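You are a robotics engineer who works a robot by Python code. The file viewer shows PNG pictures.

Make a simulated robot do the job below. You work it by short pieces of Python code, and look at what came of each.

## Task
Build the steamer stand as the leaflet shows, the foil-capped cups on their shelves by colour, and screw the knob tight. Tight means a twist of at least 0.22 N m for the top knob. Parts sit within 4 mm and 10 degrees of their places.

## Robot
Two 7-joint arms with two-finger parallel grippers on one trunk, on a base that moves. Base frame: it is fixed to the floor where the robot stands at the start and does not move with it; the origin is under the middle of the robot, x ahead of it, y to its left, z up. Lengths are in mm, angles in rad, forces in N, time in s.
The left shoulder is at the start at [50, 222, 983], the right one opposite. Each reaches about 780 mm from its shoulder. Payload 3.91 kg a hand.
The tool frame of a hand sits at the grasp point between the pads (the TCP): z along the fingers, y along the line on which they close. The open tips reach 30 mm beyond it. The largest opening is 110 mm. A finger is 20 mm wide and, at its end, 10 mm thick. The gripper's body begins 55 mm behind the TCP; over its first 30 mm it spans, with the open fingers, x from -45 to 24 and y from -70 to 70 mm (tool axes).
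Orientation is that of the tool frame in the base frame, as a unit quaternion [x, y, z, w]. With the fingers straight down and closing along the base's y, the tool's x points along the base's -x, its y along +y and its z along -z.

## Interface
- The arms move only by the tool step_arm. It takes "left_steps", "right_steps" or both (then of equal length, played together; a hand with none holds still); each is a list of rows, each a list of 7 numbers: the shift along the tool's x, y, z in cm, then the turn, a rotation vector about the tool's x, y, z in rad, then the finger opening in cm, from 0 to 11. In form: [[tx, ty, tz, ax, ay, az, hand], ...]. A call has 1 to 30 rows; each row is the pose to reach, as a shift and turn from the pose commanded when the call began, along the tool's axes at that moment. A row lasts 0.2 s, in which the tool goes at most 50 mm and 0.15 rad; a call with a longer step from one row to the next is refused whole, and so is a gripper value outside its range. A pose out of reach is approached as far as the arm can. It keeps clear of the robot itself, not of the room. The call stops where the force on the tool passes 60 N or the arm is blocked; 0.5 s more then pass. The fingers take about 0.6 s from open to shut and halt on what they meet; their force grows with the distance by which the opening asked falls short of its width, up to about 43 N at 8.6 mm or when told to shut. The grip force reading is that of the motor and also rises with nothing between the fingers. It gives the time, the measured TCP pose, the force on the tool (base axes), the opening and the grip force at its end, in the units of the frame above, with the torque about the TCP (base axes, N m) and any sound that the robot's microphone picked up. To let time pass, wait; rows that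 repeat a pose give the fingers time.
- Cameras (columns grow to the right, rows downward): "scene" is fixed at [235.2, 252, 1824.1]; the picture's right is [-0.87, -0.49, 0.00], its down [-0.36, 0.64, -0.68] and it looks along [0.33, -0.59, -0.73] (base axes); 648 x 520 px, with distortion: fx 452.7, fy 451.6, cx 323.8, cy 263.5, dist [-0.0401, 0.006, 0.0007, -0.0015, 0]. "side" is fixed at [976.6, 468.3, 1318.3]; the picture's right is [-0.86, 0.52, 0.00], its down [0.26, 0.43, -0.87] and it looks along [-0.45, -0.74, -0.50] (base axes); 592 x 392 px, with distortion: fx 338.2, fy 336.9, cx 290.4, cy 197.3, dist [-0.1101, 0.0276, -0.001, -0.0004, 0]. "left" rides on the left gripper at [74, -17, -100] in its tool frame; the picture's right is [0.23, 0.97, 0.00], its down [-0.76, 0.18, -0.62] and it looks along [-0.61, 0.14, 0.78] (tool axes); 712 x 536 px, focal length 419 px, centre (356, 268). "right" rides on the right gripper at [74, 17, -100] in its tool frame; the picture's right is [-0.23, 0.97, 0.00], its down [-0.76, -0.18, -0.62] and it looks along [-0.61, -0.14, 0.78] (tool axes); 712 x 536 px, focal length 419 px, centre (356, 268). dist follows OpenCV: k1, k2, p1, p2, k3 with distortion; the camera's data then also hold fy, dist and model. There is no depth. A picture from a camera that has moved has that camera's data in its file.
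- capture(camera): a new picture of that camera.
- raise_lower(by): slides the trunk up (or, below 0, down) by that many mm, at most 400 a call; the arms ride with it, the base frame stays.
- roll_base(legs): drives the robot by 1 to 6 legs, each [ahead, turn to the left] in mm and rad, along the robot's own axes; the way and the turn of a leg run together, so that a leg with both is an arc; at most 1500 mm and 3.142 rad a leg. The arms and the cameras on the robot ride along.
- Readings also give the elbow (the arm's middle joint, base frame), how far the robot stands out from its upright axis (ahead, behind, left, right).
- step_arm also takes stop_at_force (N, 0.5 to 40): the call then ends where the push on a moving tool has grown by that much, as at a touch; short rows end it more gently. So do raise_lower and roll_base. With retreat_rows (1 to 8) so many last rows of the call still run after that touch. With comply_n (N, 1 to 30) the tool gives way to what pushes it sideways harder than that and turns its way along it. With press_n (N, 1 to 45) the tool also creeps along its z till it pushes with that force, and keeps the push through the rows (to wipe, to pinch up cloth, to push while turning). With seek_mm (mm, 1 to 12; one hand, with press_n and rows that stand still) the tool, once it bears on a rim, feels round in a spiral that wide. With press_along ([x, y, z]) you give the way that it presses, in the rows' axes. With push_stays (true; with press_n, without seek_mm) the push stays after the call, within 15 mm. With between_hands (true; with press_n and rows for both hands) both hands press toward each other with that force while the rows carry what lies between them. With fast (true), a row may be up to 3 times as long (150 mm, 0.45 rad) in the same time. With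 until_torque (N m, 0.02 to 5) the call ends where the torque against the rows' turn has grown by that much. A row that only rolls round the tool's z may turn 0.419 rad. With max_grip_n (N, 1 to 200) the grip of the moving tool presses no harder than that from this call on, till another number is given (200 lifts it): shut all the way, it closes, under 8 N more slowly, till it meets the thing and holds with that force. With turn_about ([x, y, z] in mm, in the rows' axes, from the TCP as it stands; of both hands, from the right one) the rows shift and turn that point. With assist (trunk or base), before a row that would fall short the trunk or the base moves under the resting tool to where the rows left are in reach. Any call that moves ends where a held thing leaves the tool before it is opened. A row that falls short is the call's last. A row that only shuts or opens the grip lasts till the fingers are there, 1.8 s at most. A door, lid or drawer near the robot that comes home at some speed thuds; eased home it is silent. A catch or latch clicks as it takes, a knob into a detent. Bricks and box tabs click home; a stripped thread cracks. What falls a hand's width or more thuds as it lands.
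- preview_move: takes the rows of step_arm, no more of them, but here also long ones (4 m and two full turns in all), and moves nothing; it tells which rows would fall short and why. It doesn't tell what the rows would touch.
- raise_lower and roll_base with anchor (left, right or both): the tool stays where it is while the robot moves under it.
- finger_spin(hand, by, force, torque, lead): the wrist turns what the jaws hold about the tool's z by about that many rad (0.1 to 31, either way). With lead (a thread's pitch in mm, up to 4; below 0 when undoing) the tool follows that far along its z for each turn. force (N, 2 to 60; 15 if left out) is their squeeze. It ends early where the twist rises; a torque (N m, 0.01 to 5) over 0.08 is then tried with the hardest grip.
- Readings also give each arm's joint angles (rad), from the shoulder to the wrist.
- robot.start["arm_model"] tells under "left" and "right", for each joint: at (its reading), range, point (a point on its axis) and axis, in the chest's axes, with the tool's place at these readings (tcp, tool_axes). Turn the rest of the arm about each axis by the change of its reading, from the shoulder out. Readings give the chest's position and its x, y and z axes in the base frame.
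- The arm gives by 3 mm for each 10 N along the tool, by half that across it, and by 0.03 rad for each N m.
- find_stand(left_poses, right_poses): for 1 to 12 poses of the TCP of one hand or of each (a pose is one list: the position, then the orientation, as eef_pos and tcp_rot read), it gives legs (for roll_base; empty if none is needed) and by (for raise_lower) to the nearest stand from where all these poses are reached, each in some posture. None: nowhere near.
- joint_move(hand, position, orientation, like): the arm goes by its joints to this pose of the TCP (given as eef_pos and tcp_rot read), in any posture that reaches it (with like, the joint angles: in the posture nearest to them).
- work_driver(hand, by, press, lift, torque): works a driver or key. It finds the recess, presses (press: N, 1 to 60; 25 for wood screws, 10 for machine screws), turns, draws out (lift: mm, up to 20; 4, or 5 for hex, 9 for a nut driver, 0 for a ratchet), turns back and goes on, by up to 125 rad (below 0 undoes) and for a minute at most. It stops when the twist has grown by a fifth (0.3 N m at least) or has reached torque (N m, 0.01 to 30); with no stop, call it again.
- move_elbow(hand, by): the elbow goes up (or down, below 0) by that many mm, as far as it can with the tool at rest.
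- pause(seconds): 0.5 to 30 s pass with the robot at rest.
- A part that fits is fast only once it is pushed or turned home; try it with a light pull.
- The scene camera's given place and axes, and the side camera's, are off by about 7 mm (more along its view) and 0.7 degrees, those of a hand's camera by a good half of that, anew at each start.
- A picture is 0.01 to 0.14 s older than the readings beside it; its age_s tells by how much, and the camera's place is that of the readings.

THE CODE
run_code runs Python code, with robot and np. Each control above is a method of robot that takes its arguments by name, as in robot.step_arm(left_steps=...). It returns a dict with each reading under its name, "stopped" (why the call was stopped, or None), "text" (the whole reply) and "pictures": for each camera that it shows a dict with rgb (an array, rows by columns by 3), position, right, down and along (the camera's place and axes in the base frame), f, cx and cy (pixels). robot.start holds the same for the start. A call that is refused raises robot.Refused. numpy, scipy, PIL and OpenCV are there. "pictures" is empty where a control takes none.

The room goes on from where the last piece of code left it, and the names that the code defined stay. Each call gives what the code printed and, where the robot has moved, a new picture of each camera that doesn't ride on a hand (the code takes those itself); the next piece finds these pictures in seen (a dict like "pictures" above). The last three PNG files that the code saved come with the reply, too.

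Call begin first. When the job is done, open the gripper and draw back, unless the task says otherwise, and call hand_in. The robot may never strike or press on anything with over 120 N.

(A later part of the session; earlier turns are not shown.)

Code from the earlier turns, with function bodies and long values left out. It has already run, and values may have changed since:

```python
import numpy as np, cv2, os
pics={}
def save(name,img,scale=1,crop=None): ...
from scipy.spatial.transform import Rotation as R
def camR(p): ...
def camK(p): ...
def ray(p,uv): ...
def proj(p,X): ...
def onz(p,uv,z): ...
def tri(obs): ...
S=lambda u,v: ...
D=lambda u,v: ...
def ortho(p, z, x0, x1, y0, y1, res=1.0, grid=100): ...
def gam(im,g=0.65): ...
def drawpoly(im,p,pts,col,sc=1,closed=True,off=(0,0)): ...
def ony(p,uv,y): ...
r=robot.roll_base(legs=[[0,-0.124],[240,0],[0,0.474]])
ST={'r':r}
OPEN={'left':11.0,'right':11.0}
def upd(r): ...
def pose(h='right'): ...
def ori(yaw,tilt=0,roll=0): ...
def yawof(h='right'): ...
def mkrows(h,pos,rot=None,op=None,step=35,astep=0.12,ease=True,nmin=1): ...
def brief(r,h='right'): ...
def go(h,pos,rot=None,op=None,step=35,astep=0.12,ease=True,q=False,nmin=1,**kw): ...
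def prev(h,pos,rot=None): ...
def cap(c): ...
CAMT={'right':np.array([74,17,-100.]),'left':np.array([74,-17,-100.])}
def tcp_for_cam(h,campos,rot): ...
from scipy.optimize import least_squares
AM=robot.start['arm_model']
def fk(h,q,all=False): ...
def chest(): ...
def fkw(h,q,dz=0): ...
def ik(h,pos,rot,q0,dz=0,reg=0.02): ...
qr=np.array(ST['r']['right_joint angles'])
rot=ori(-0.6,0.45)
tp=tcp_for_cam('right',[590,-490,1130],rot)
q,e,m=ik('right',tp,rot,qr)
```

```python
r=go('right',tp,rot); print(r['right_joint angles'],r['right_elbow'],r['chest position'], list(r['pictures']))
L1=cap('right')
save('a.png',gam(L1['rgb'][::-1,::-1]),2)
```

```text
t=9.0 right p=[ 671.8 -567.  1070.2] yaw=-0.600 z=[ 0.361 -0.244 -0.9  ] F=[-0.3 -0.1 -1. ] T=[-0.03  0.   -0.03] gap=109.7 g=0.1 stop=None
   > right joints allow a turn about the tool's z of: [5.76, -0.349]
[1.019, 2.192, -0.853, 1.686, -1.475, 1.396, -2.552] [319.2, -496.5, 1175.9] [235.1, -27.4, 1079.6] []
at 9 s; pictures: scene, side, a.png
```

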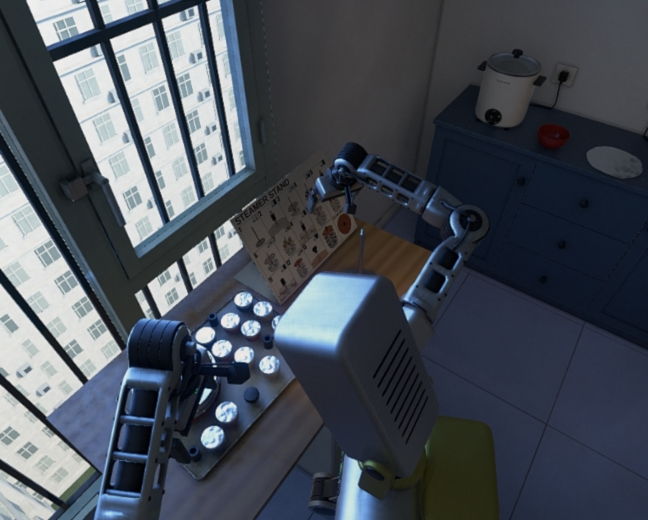

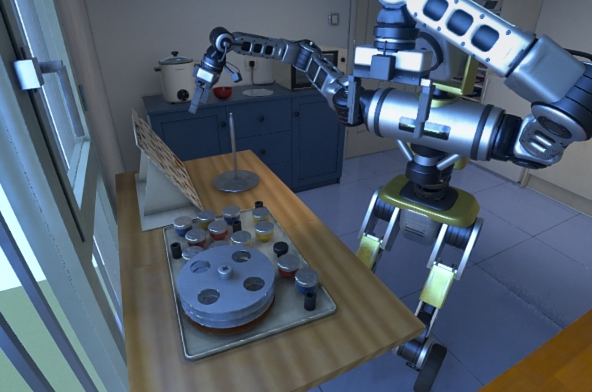

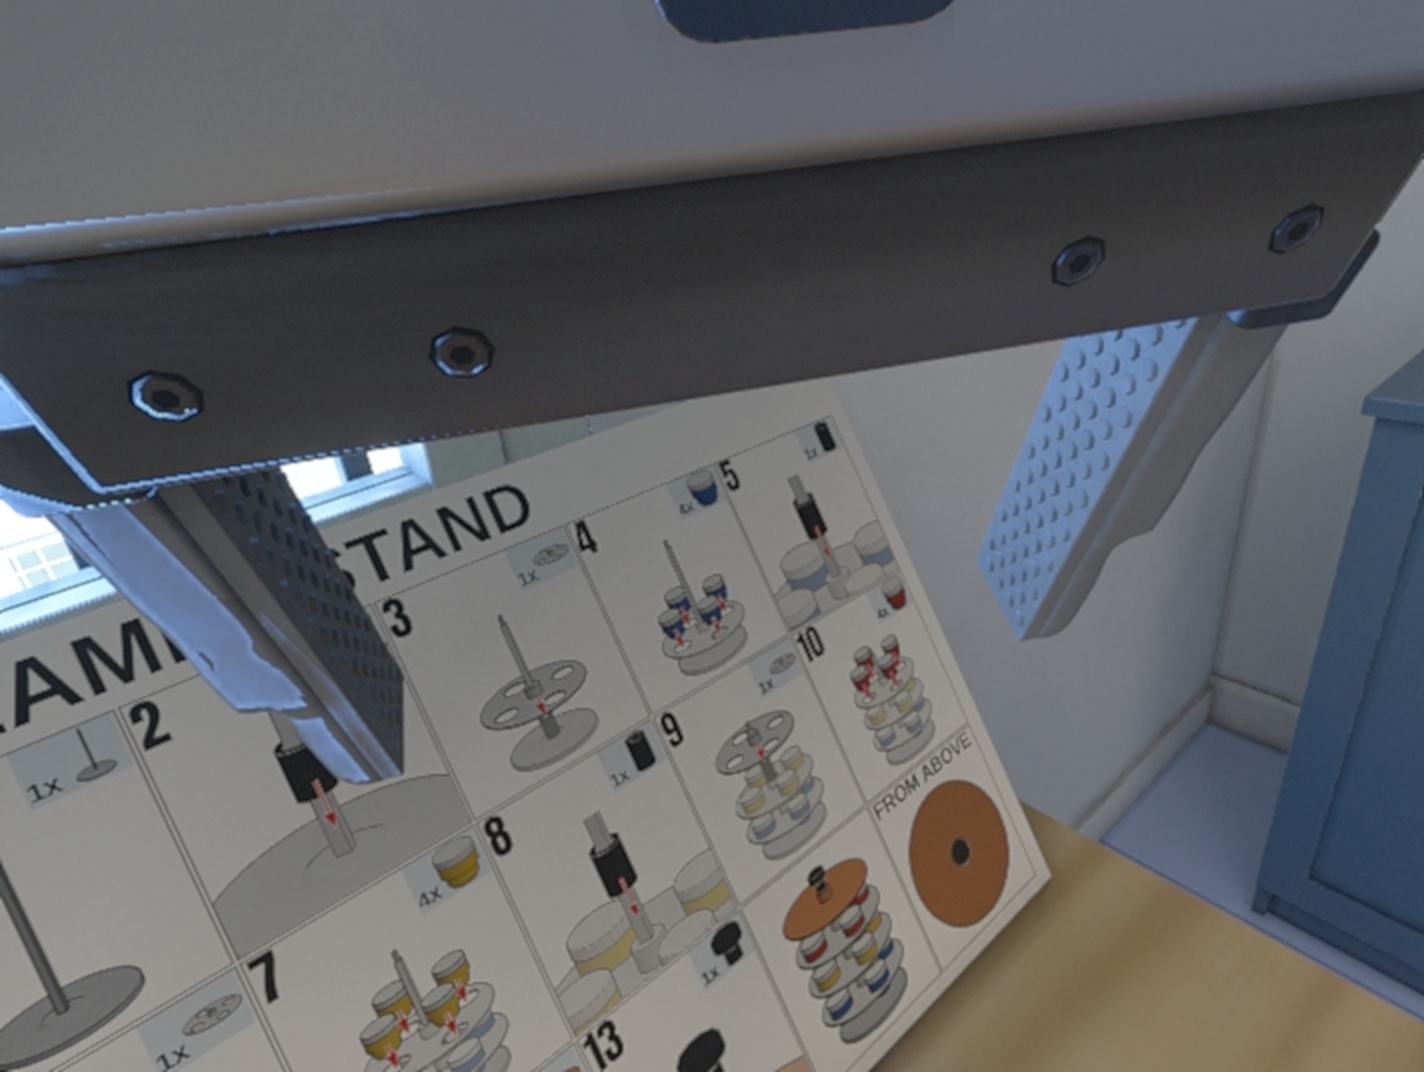

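```python
rot=ori(-0.55,0.25)
tp=tcp_for_cam('right',[620,-410,1100],rot); print(tp)
r=go('right',tp,rot)
L2=cap('right')
rot=ori(-0.6,0.3)
tp=tcp_for_cam('right',[640,-570,1100],rot); print(tp)
r=go('right',tp,rot)
L3=cap('right')
def plane(p,O,U,V,w,h,res):
    a=np.arange(0,w,res);b=np.arange(0,h,res);A,B=np.meshgrid(a,b)
    P=O+A.reshape(-1,1)*U+B.reshape(-1,1)*V
    Xc=(P-p['position'])@camR(p)
    u=Xc[:,0]/Xc[:,2]*p['f']+p['cx'];v=Xc[:,1]/Xc[:,2]*p['f']+p['cy']
    return cv2.remap(p['rgb'],u.reshape(A.shape).astype(np.float32),v.reshape(A.shape).astype(np.float32),cv2.INTER_CUBIC)
TL=np.array([902,-422,1010.]);U=np.array([-0.112,-0.994,0]);V=-np.array([0.527,-0.06,0.846])
def stretch(im,lo=1,hi=90):
    a,b=np.percentile(im,lo),np.percentile(im,hi); return np.clip((im-a)/(b-a)*235,0,255).astype(np.uint8)
save('a.png',stretch(plane(L2,TL-20*U-10*V,U,V,470,330,0.3)))
save('b.png',stretch(plane(L3,TL-20*U-10*V,U,V,470,330,0.3)))
```

```text
[ 693.332 -474.901 1021.417]
t=10.8 right p=[ 692.3 -474.  1022.4] yaw=-0.552 z=[ 0.21  -0.133 -0.969] F=[ 0.   0.3 -0.4] T=[0.04 0.01 0.03] gap=109.7 g=0.0 stop=None
   > right joints allow a turn about the tool's z of: [5.585, -0.524]
[ 713.138 -640.634 1026.335]
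t=12.7 right p=[ 714.6 -640.6 1026.9] yaw=-0.599 z=[ 0.24  -0.161 -0.957] F=[ 0.   0.4 -0.8] T=[-0.04  0.01  0.02] gap=109.7 g=0.0 stop=None
   > right joints allow a turn about the tool's z of: [5.934, 0.0]
at 13 s; pictures: scene, side, a.png, b.png
```

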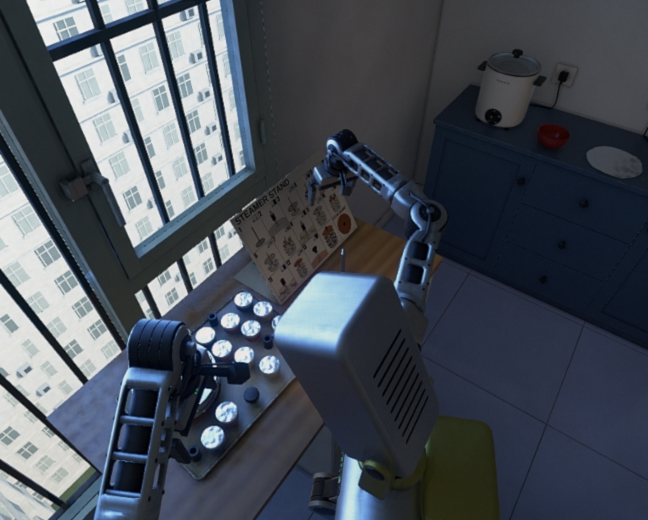

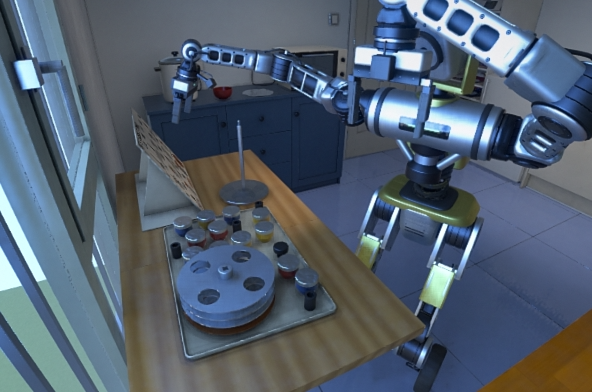

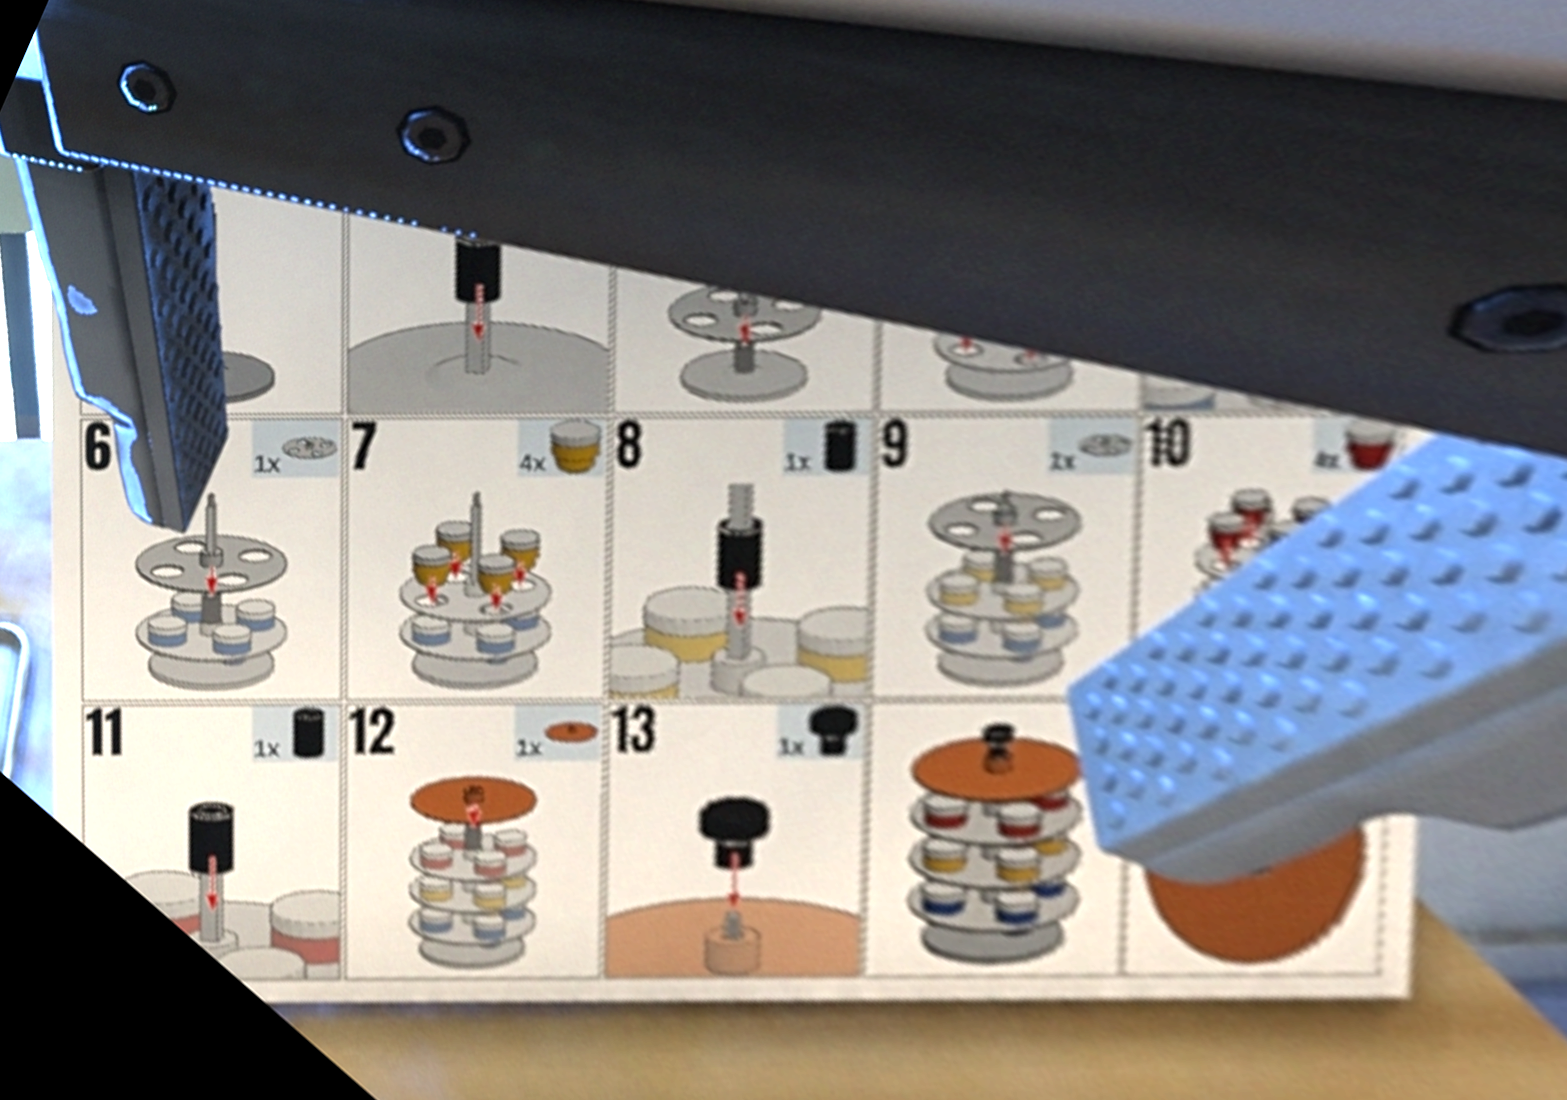

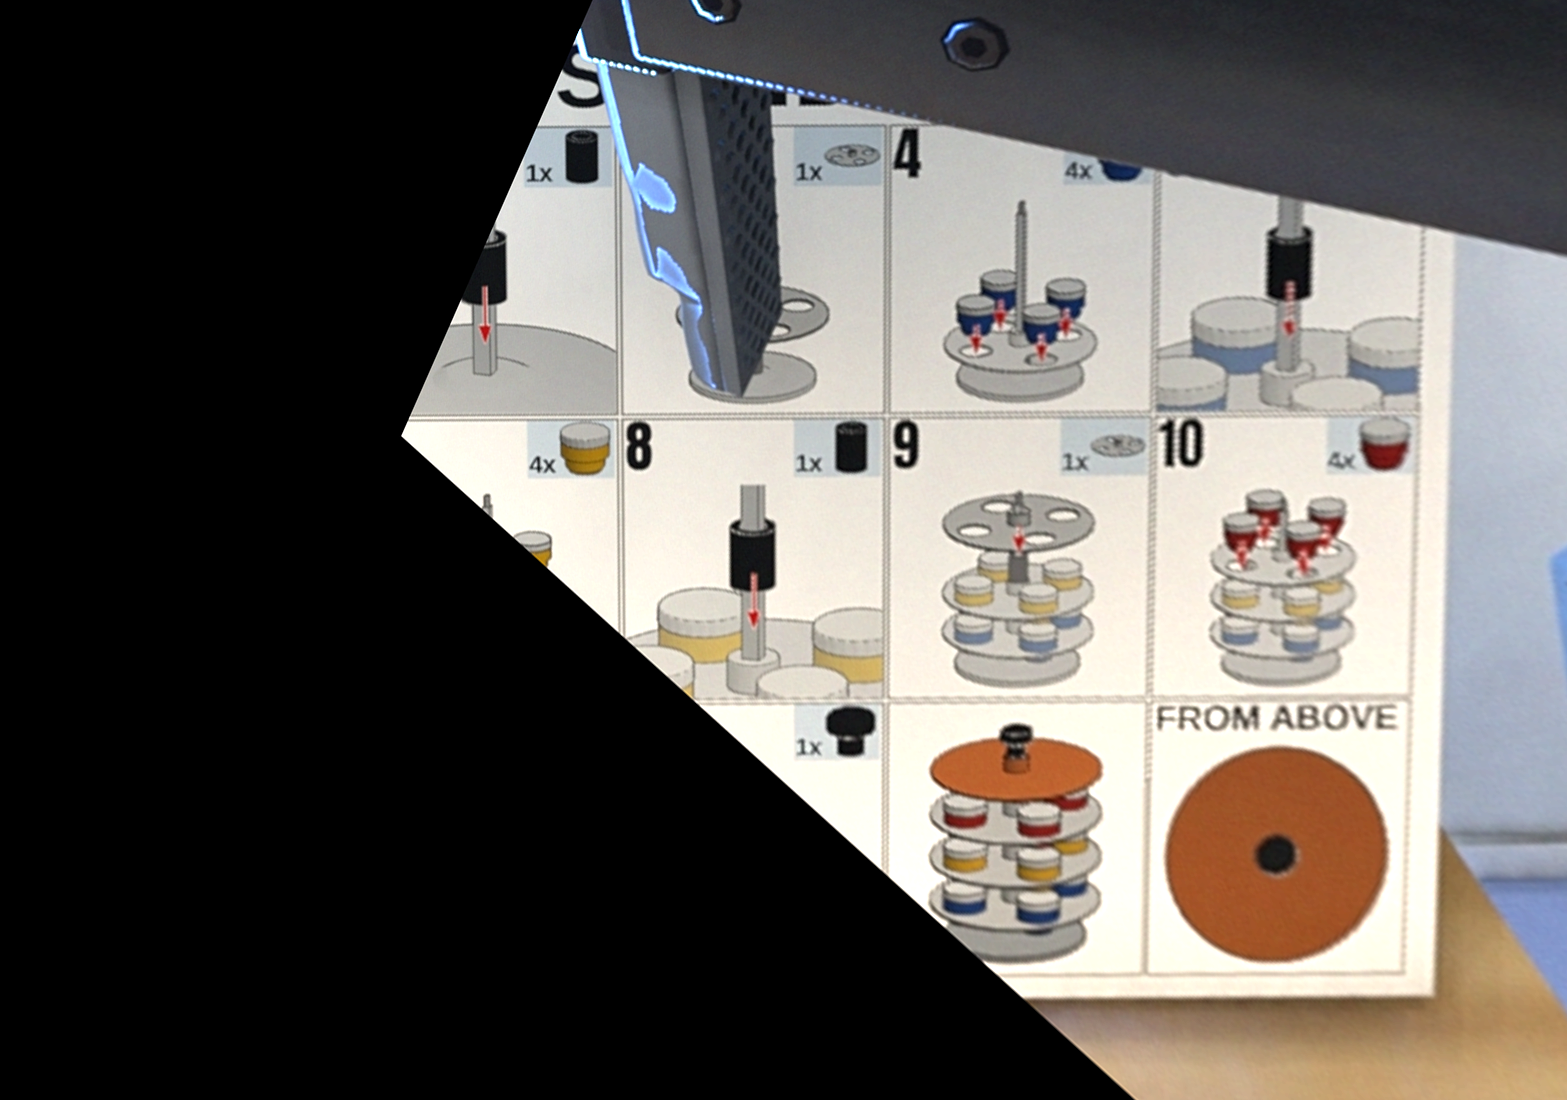

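```python
sc2=cap('scene');sd2=cap('side')
save('a.png',np.hstack([gam(pics['side']['rgb'])[30:230,160:300],gam(sd2['rgb'])[30:230,160:300]]),5)
save('b.png',np.hstack([gam(pics['scene']['rgb'])[120:330,290:430],gam(sc2['rgb'])[120:330,290:430]]),5)
print(tri([(sc2,(343,248)),(sd2,(239,121))]))
print(onz(sd2,(244,191),762),onz(pics['side'],(236,180),762))
print(ST['r']['text'])
for L in [L1,L2,L3]: print(L['position'],proj(L,[[581,-568,1008],[579,-572,762]]))
```

```text
(array([ 590.284, -479.353, 1006.008]), [0.5, 0.5])
[ 592.978 -475.853  762.   ] [ 583.729 -566.835  762.   ]
time_s: 12.7
left_eef_pos: [555.5, 87.6, 1165.8]
left_tcp_rot: [-0.174, 0.985, 0.0, 0.0]
left_contact_force: [0.5, 0.0, -0.5]
left_wrist_torque: [0.01, 0.0, 0.0]
left_finger_gap: 109.9
left_grasp_force: 0.1
left_joint angles: [2.053, 0.169, -1.206, 1.484, -1.087, 2.012, -1.627]
left_elbow: [436.8, 315.3, 1224.4]
right_eef_pos: [714.6, -640.6, 1026.9]
right_tcp_rot: [0.292, 0.945, -0.042, 0.14]
right_contact_force: [0.0, 0.4, -0.8]
right_wrist_torque: [-0.04, 0.01, 0.02]
right_finger_gap: 109.7
right_grasp_force: 0.0
right_joint angles: [0.834, 1.906, -0.744, 1.14, -1.497, 1.489, -2.852]
right_elbow: [407.5, -506.3, 1147.7]
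right joints allow a turn about the tool's z of: [5.934, 0.0]
trunk travel left (down, up): [-322.0, 160.0]
robot x, y, heading: [233.7, -30.8, 0.355]
stands out: [389.0, 293.0, 319.0, 791.0]
chest position: [234.5, -28.7, 1082.0]
chest axes: [[0.939, 0.344, 0.0], [-0.344, 0.939, 0.0], [0.0, 0.0, 1.0]]
[ 589.4 -491.6 1128.9] [[  41.514  -89.944]
 [ 149.317 -348.592]]
[ 621.  -410.2 1103.5] [[-161.599  195.954]
 [ 101.066  -67.132]]
[ 641.6 -571.3 1104.5] [[ -786.975 -2129.325]
 [  173.823  -522.532]]
at 13 s; pictures: a.png, b.png
```

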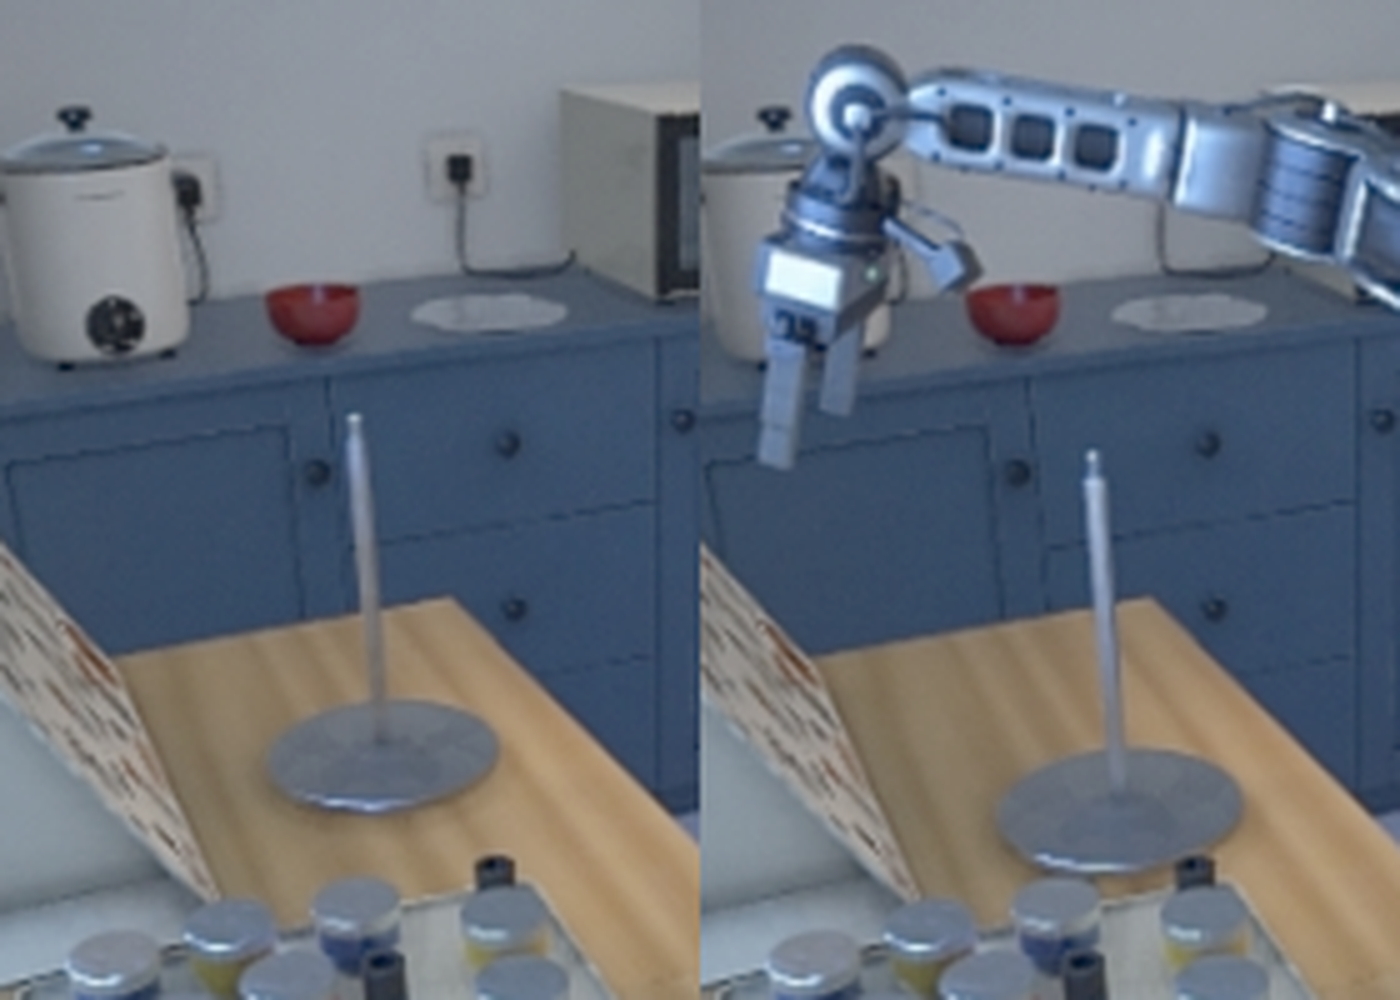

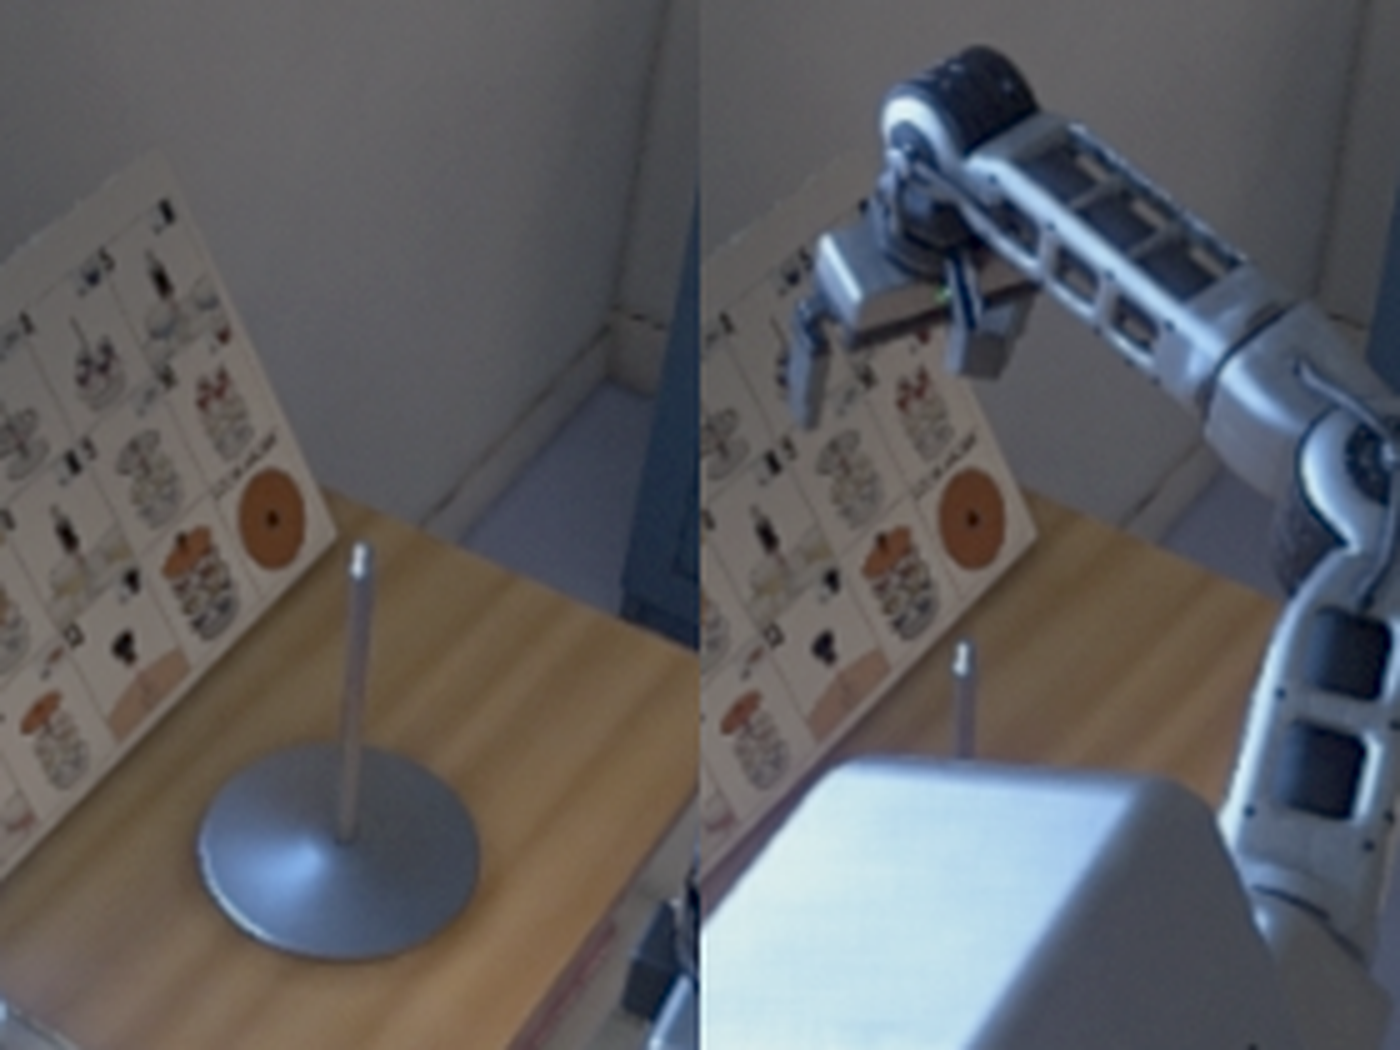

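```python
def snap(h='right'):
    p=dict(cap(h)); p['tcp'],p['rot']=pose(h); p['hand']=h; p['gap']=ST['r'][h+'_finger_gap']; return p
SV=[]
go('right',[690,-600,1085],ori(-0.9))
go('right',[690,-250,1075],ori(-1.2))
SV.append(snap())
go('right',[700,-130,1000],ori(-1.57))
SV.append(snap())
go('right',[700,-260,960],ori(-0.3))
SV.append(snap())
print(ST['r']['right_joint angles'],ST['r']['right_elbow'])
for i,p in enumerate(SV):
    print(p['rot'].inv().apply(p['position']-p['tcp']),(p['rot'].inv().as_matrix()@camR(p)).T.ravel())
    save('abc'[i]+'.png',gam(p['rgb'][:360]),2)
```

```text
t=14.6 right p=[ 686.6 -596.8 1085.3] yaw=-0.896 z=[ 0.  0. -1.] F=[-0.4 -0.1 -0.5] T=[ 0.02  0.02 -0.02] gap=109.7 g=0.2 stop=None
   > right joints allow a turn about the tool's z of: [6.283, -0.349]
t=17.4 right p=[ 693.7 -253.6 1071.7] yaw=-1.204 z=[ 0.006 -0.002 -1.   ] F=[ 0.6 -0.9  1. ] T=[-0.04  0.02  0.02] gap=109.7 g=0.0 stop=None
   > right joints allow a turn about the tool's z of: [4.363, -1.92]
t=19.2 right p=[ 699.2 -127.4 1001.2] yaw=-1.568 z=[-0.006 -0.006 -1.   ] F=[ 0.2 -0.2 -0.8] T=[-0.02  0.02  0.  ] gap=109.7 g=0.1 stop=None
   > right joints allow a turn about the tool's z of: [3.665, -2.618]
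t=22.2 right p=[ 701.  -259.9  958.4] yaw=-0.305 z=[ 0.005  0.007 -1.   ] F=[0.3 0.1 0.2] T=[0.04 0.02 0.02] gap=109.7 g=0.0 stop=None
   > right joints allow a turn about the tool's z of: [5.411, -1.047]
[-0.377, 1.833, 0.463, 1.991, -1.318, 1.527, -1.962] [501.8, -471.2, 1154.8]
[  74.66    16.823 -100.402] [-0.227  0.974  0.002 -0.762 -0.176 -0.624 -0.607 -0.143  0.782]
[  72.084   16.536 -100.804] [-0.227  0.974 -0.001 -0.761 -0.178 -0.624 -0.608 -0.141  0.782]
[  73.436   14.854 -101.479] [-0.225  0.974 -0.001 -0.762 -0.177 -0.623 -0.607 -0.139  0.782]
at 22 s; pictures: scene, side, a.png, b.png, c.png
```

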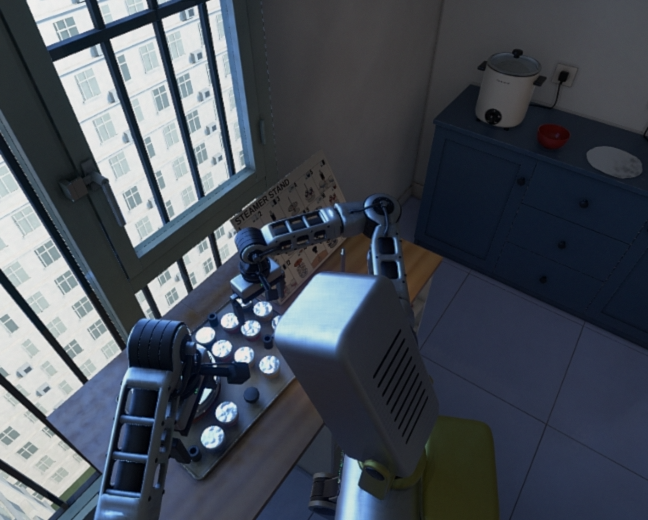

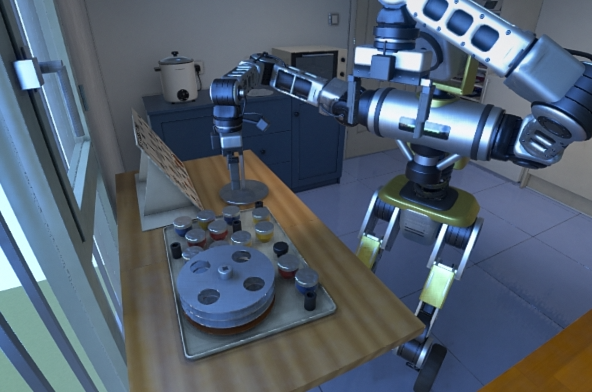

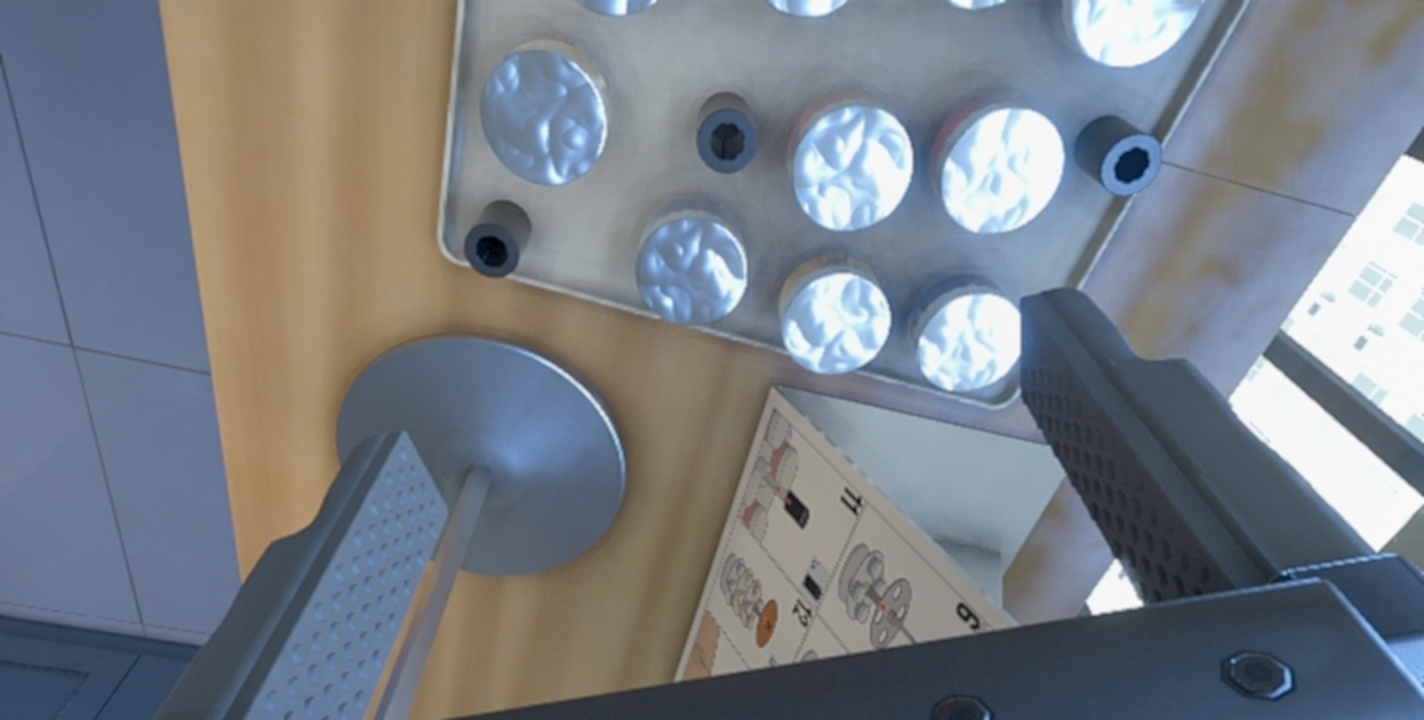

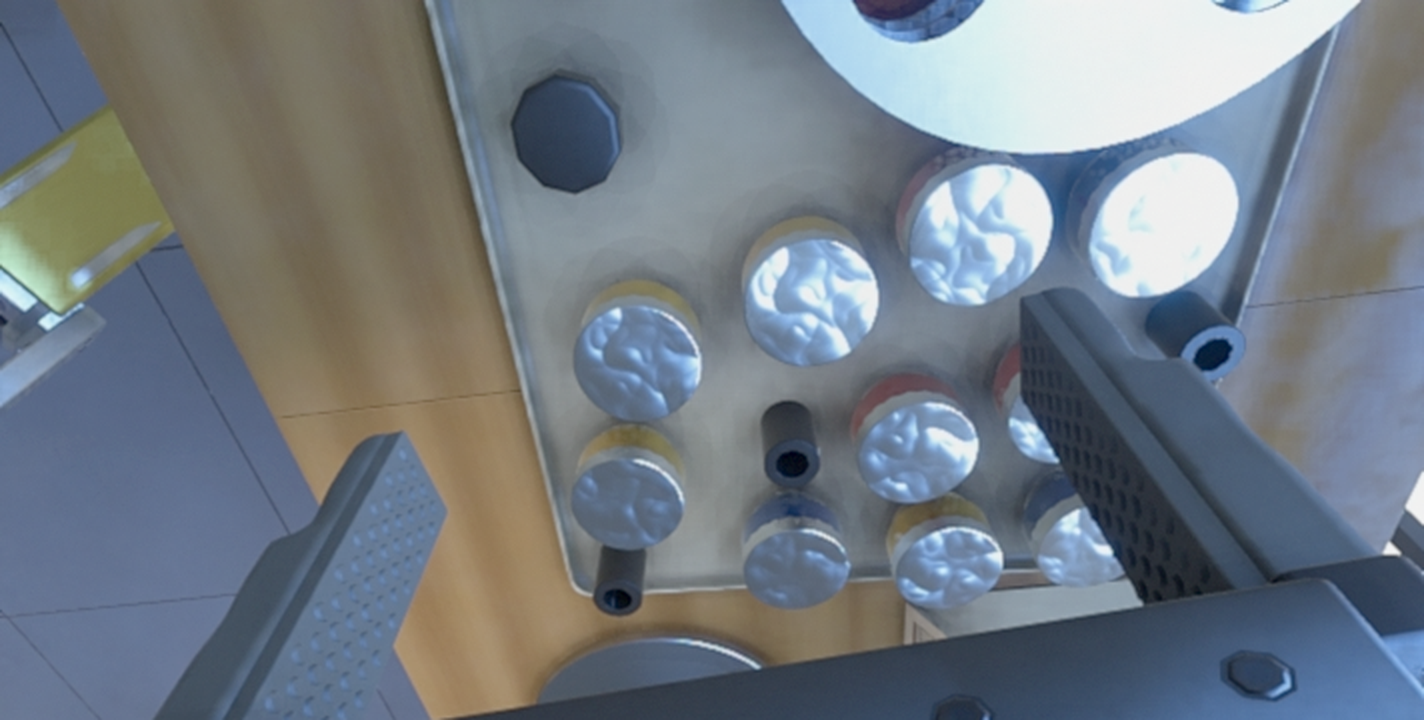

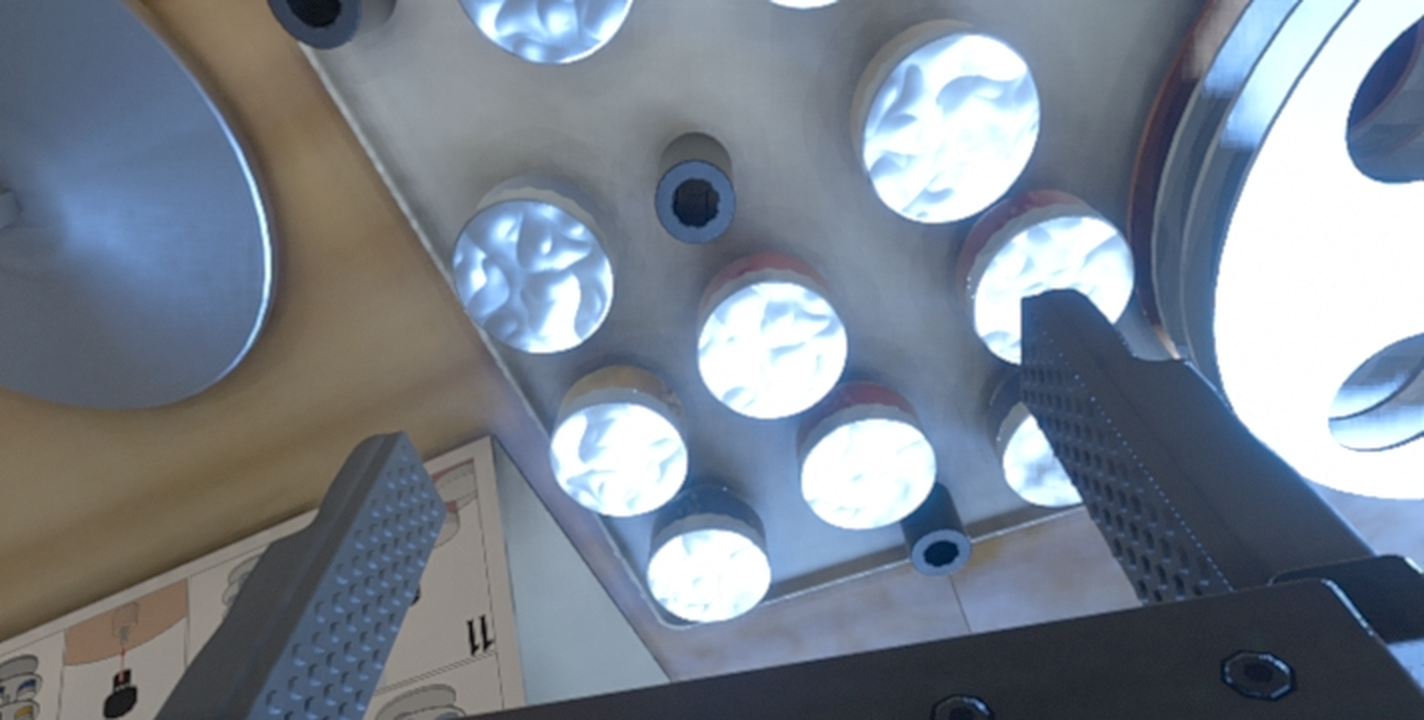

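```python
go('left',[430,230,1150],ori(0.6))
def look(yaw,target,z,ahead=40,tilt=0):
    d=np.array([np.cos(yaw),np.sin(yaw),0])
    return np.array([target[0],target[1],z])-ahead*d
for yaw,tg,z in [(-1.57,(700,-290),900),(-2.4,(700,-270),930),(-3.14,(720,-260),960),(-3.9,(730,-220),960),(-4.7,(740,-220),960)]:
    go('right',look(yaw,tg,z,20),ori(yaw)); SV.append(snap()); print(ST['r']['right_joint angles'],ST['r']['right_elbow'])
save('a.png',np.vstack([gam(p['rgb'][:340]) for p in SV[3:5]]),2)
save('b.png',np.vstack([gam(p['rgb'][:340]) for p in SV[5:7]]),2)
save('c.png',np.vstack([gam(p['rgb'][:340]) for p in SV[7:8]]),2)
```

```text
t=24.2 left p=[ 430.   231.2 1151.3] yaw=0.603 z=[-0.002 -0.001 -1.   ] F=[0.8 0.6 0.8] T=[ 0.02  0.   -0.01] gap=109.9 g=0.1 stop=None
   > left joints allow a turn about the tool's z of: [1.571, -4.887]
t=27.2 right p=[ 697.5 -270.5  901.5] yaw=-1.565 z=[-0.006 -0.006 -1.   ] F=[-0.3  1.1 -0.2] T=[-0.01  0.01  0.01] gap=109.7 g=0.1 stop=None
   > right joints allow a turn about the tool's z of: [3.665, -2.269]
[-0.45, 1.782, 0.372, 2.021, -1.438, 1.417, -0.702] [499.1, -476.3, 1134.1]
t=29.4 right p=[ 715.9 -256.3  930.2] yaw=-2.405 z=[ 0.004  0.001 -1.   ] F=[ 0.4 -0.7 -0.6] T=[ 0.    0.   -0.01] gap=109.7 g=0.1 stop=None
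   > right joints allow a turn about the tool's z of: [3.316, -3.142]
[-0.447, 1.929, 0.377, 1.951, -1.306, 1.365, 0.11] [511.4, -456.9, 1173.2]
t=31.5 right p=[ 739.3 -263.   961. ] yaw=-3.138 z=[ 0.002 -0.002 -1.   ] F=[ 0.3  0.3 -0.1] T=[ 0.02  0.02 -0.04] gap=109.7 g=0.0 stop=None
   > right joints allow a turn about the tool's z of: [2.618, -3.665]
[-0.443, 2.023, 0.382, 1.827, -1.201, 1.375, 0.75] [519.5, -440.9, 1200.1]
t=33.8 right p=[ 745.1 -231.5  957.8] yaw=2.388 z=[-0.002  0.001 -1.   ] F=[-0.2 -0.1 -0.2] T=[ 0.    0.01 -0.03] gap=109.7 g=0.0 stop=None
   > right joints allow a turn about the tool's z of: [1.745, -4.538]
[-0.494, 2.175, 0.36, 1.81, -1.089, 1.264, 1.525] [534.5, -411.9, 1226.3]
t=36.1 right p=[ 740.2 -240.4  960.8] yaw=1.579 z=[ 0.004  0.004 -1.   ] F=[-0.2 -0.3 -0.2] T=[-0.02 -0.01  0.  ] gap=109.7 g=0.0 stop=None
   > right joints allow a turn about the tool's z of: [0.873, -5.411]
[-0.401, 2.236, 0.218, 1.827, -1.014, 1.196, 2.274] [523.0, -408.8, 1243.7]
at 36 s; pictures: scene, side, a.png, b.png, c.png
```

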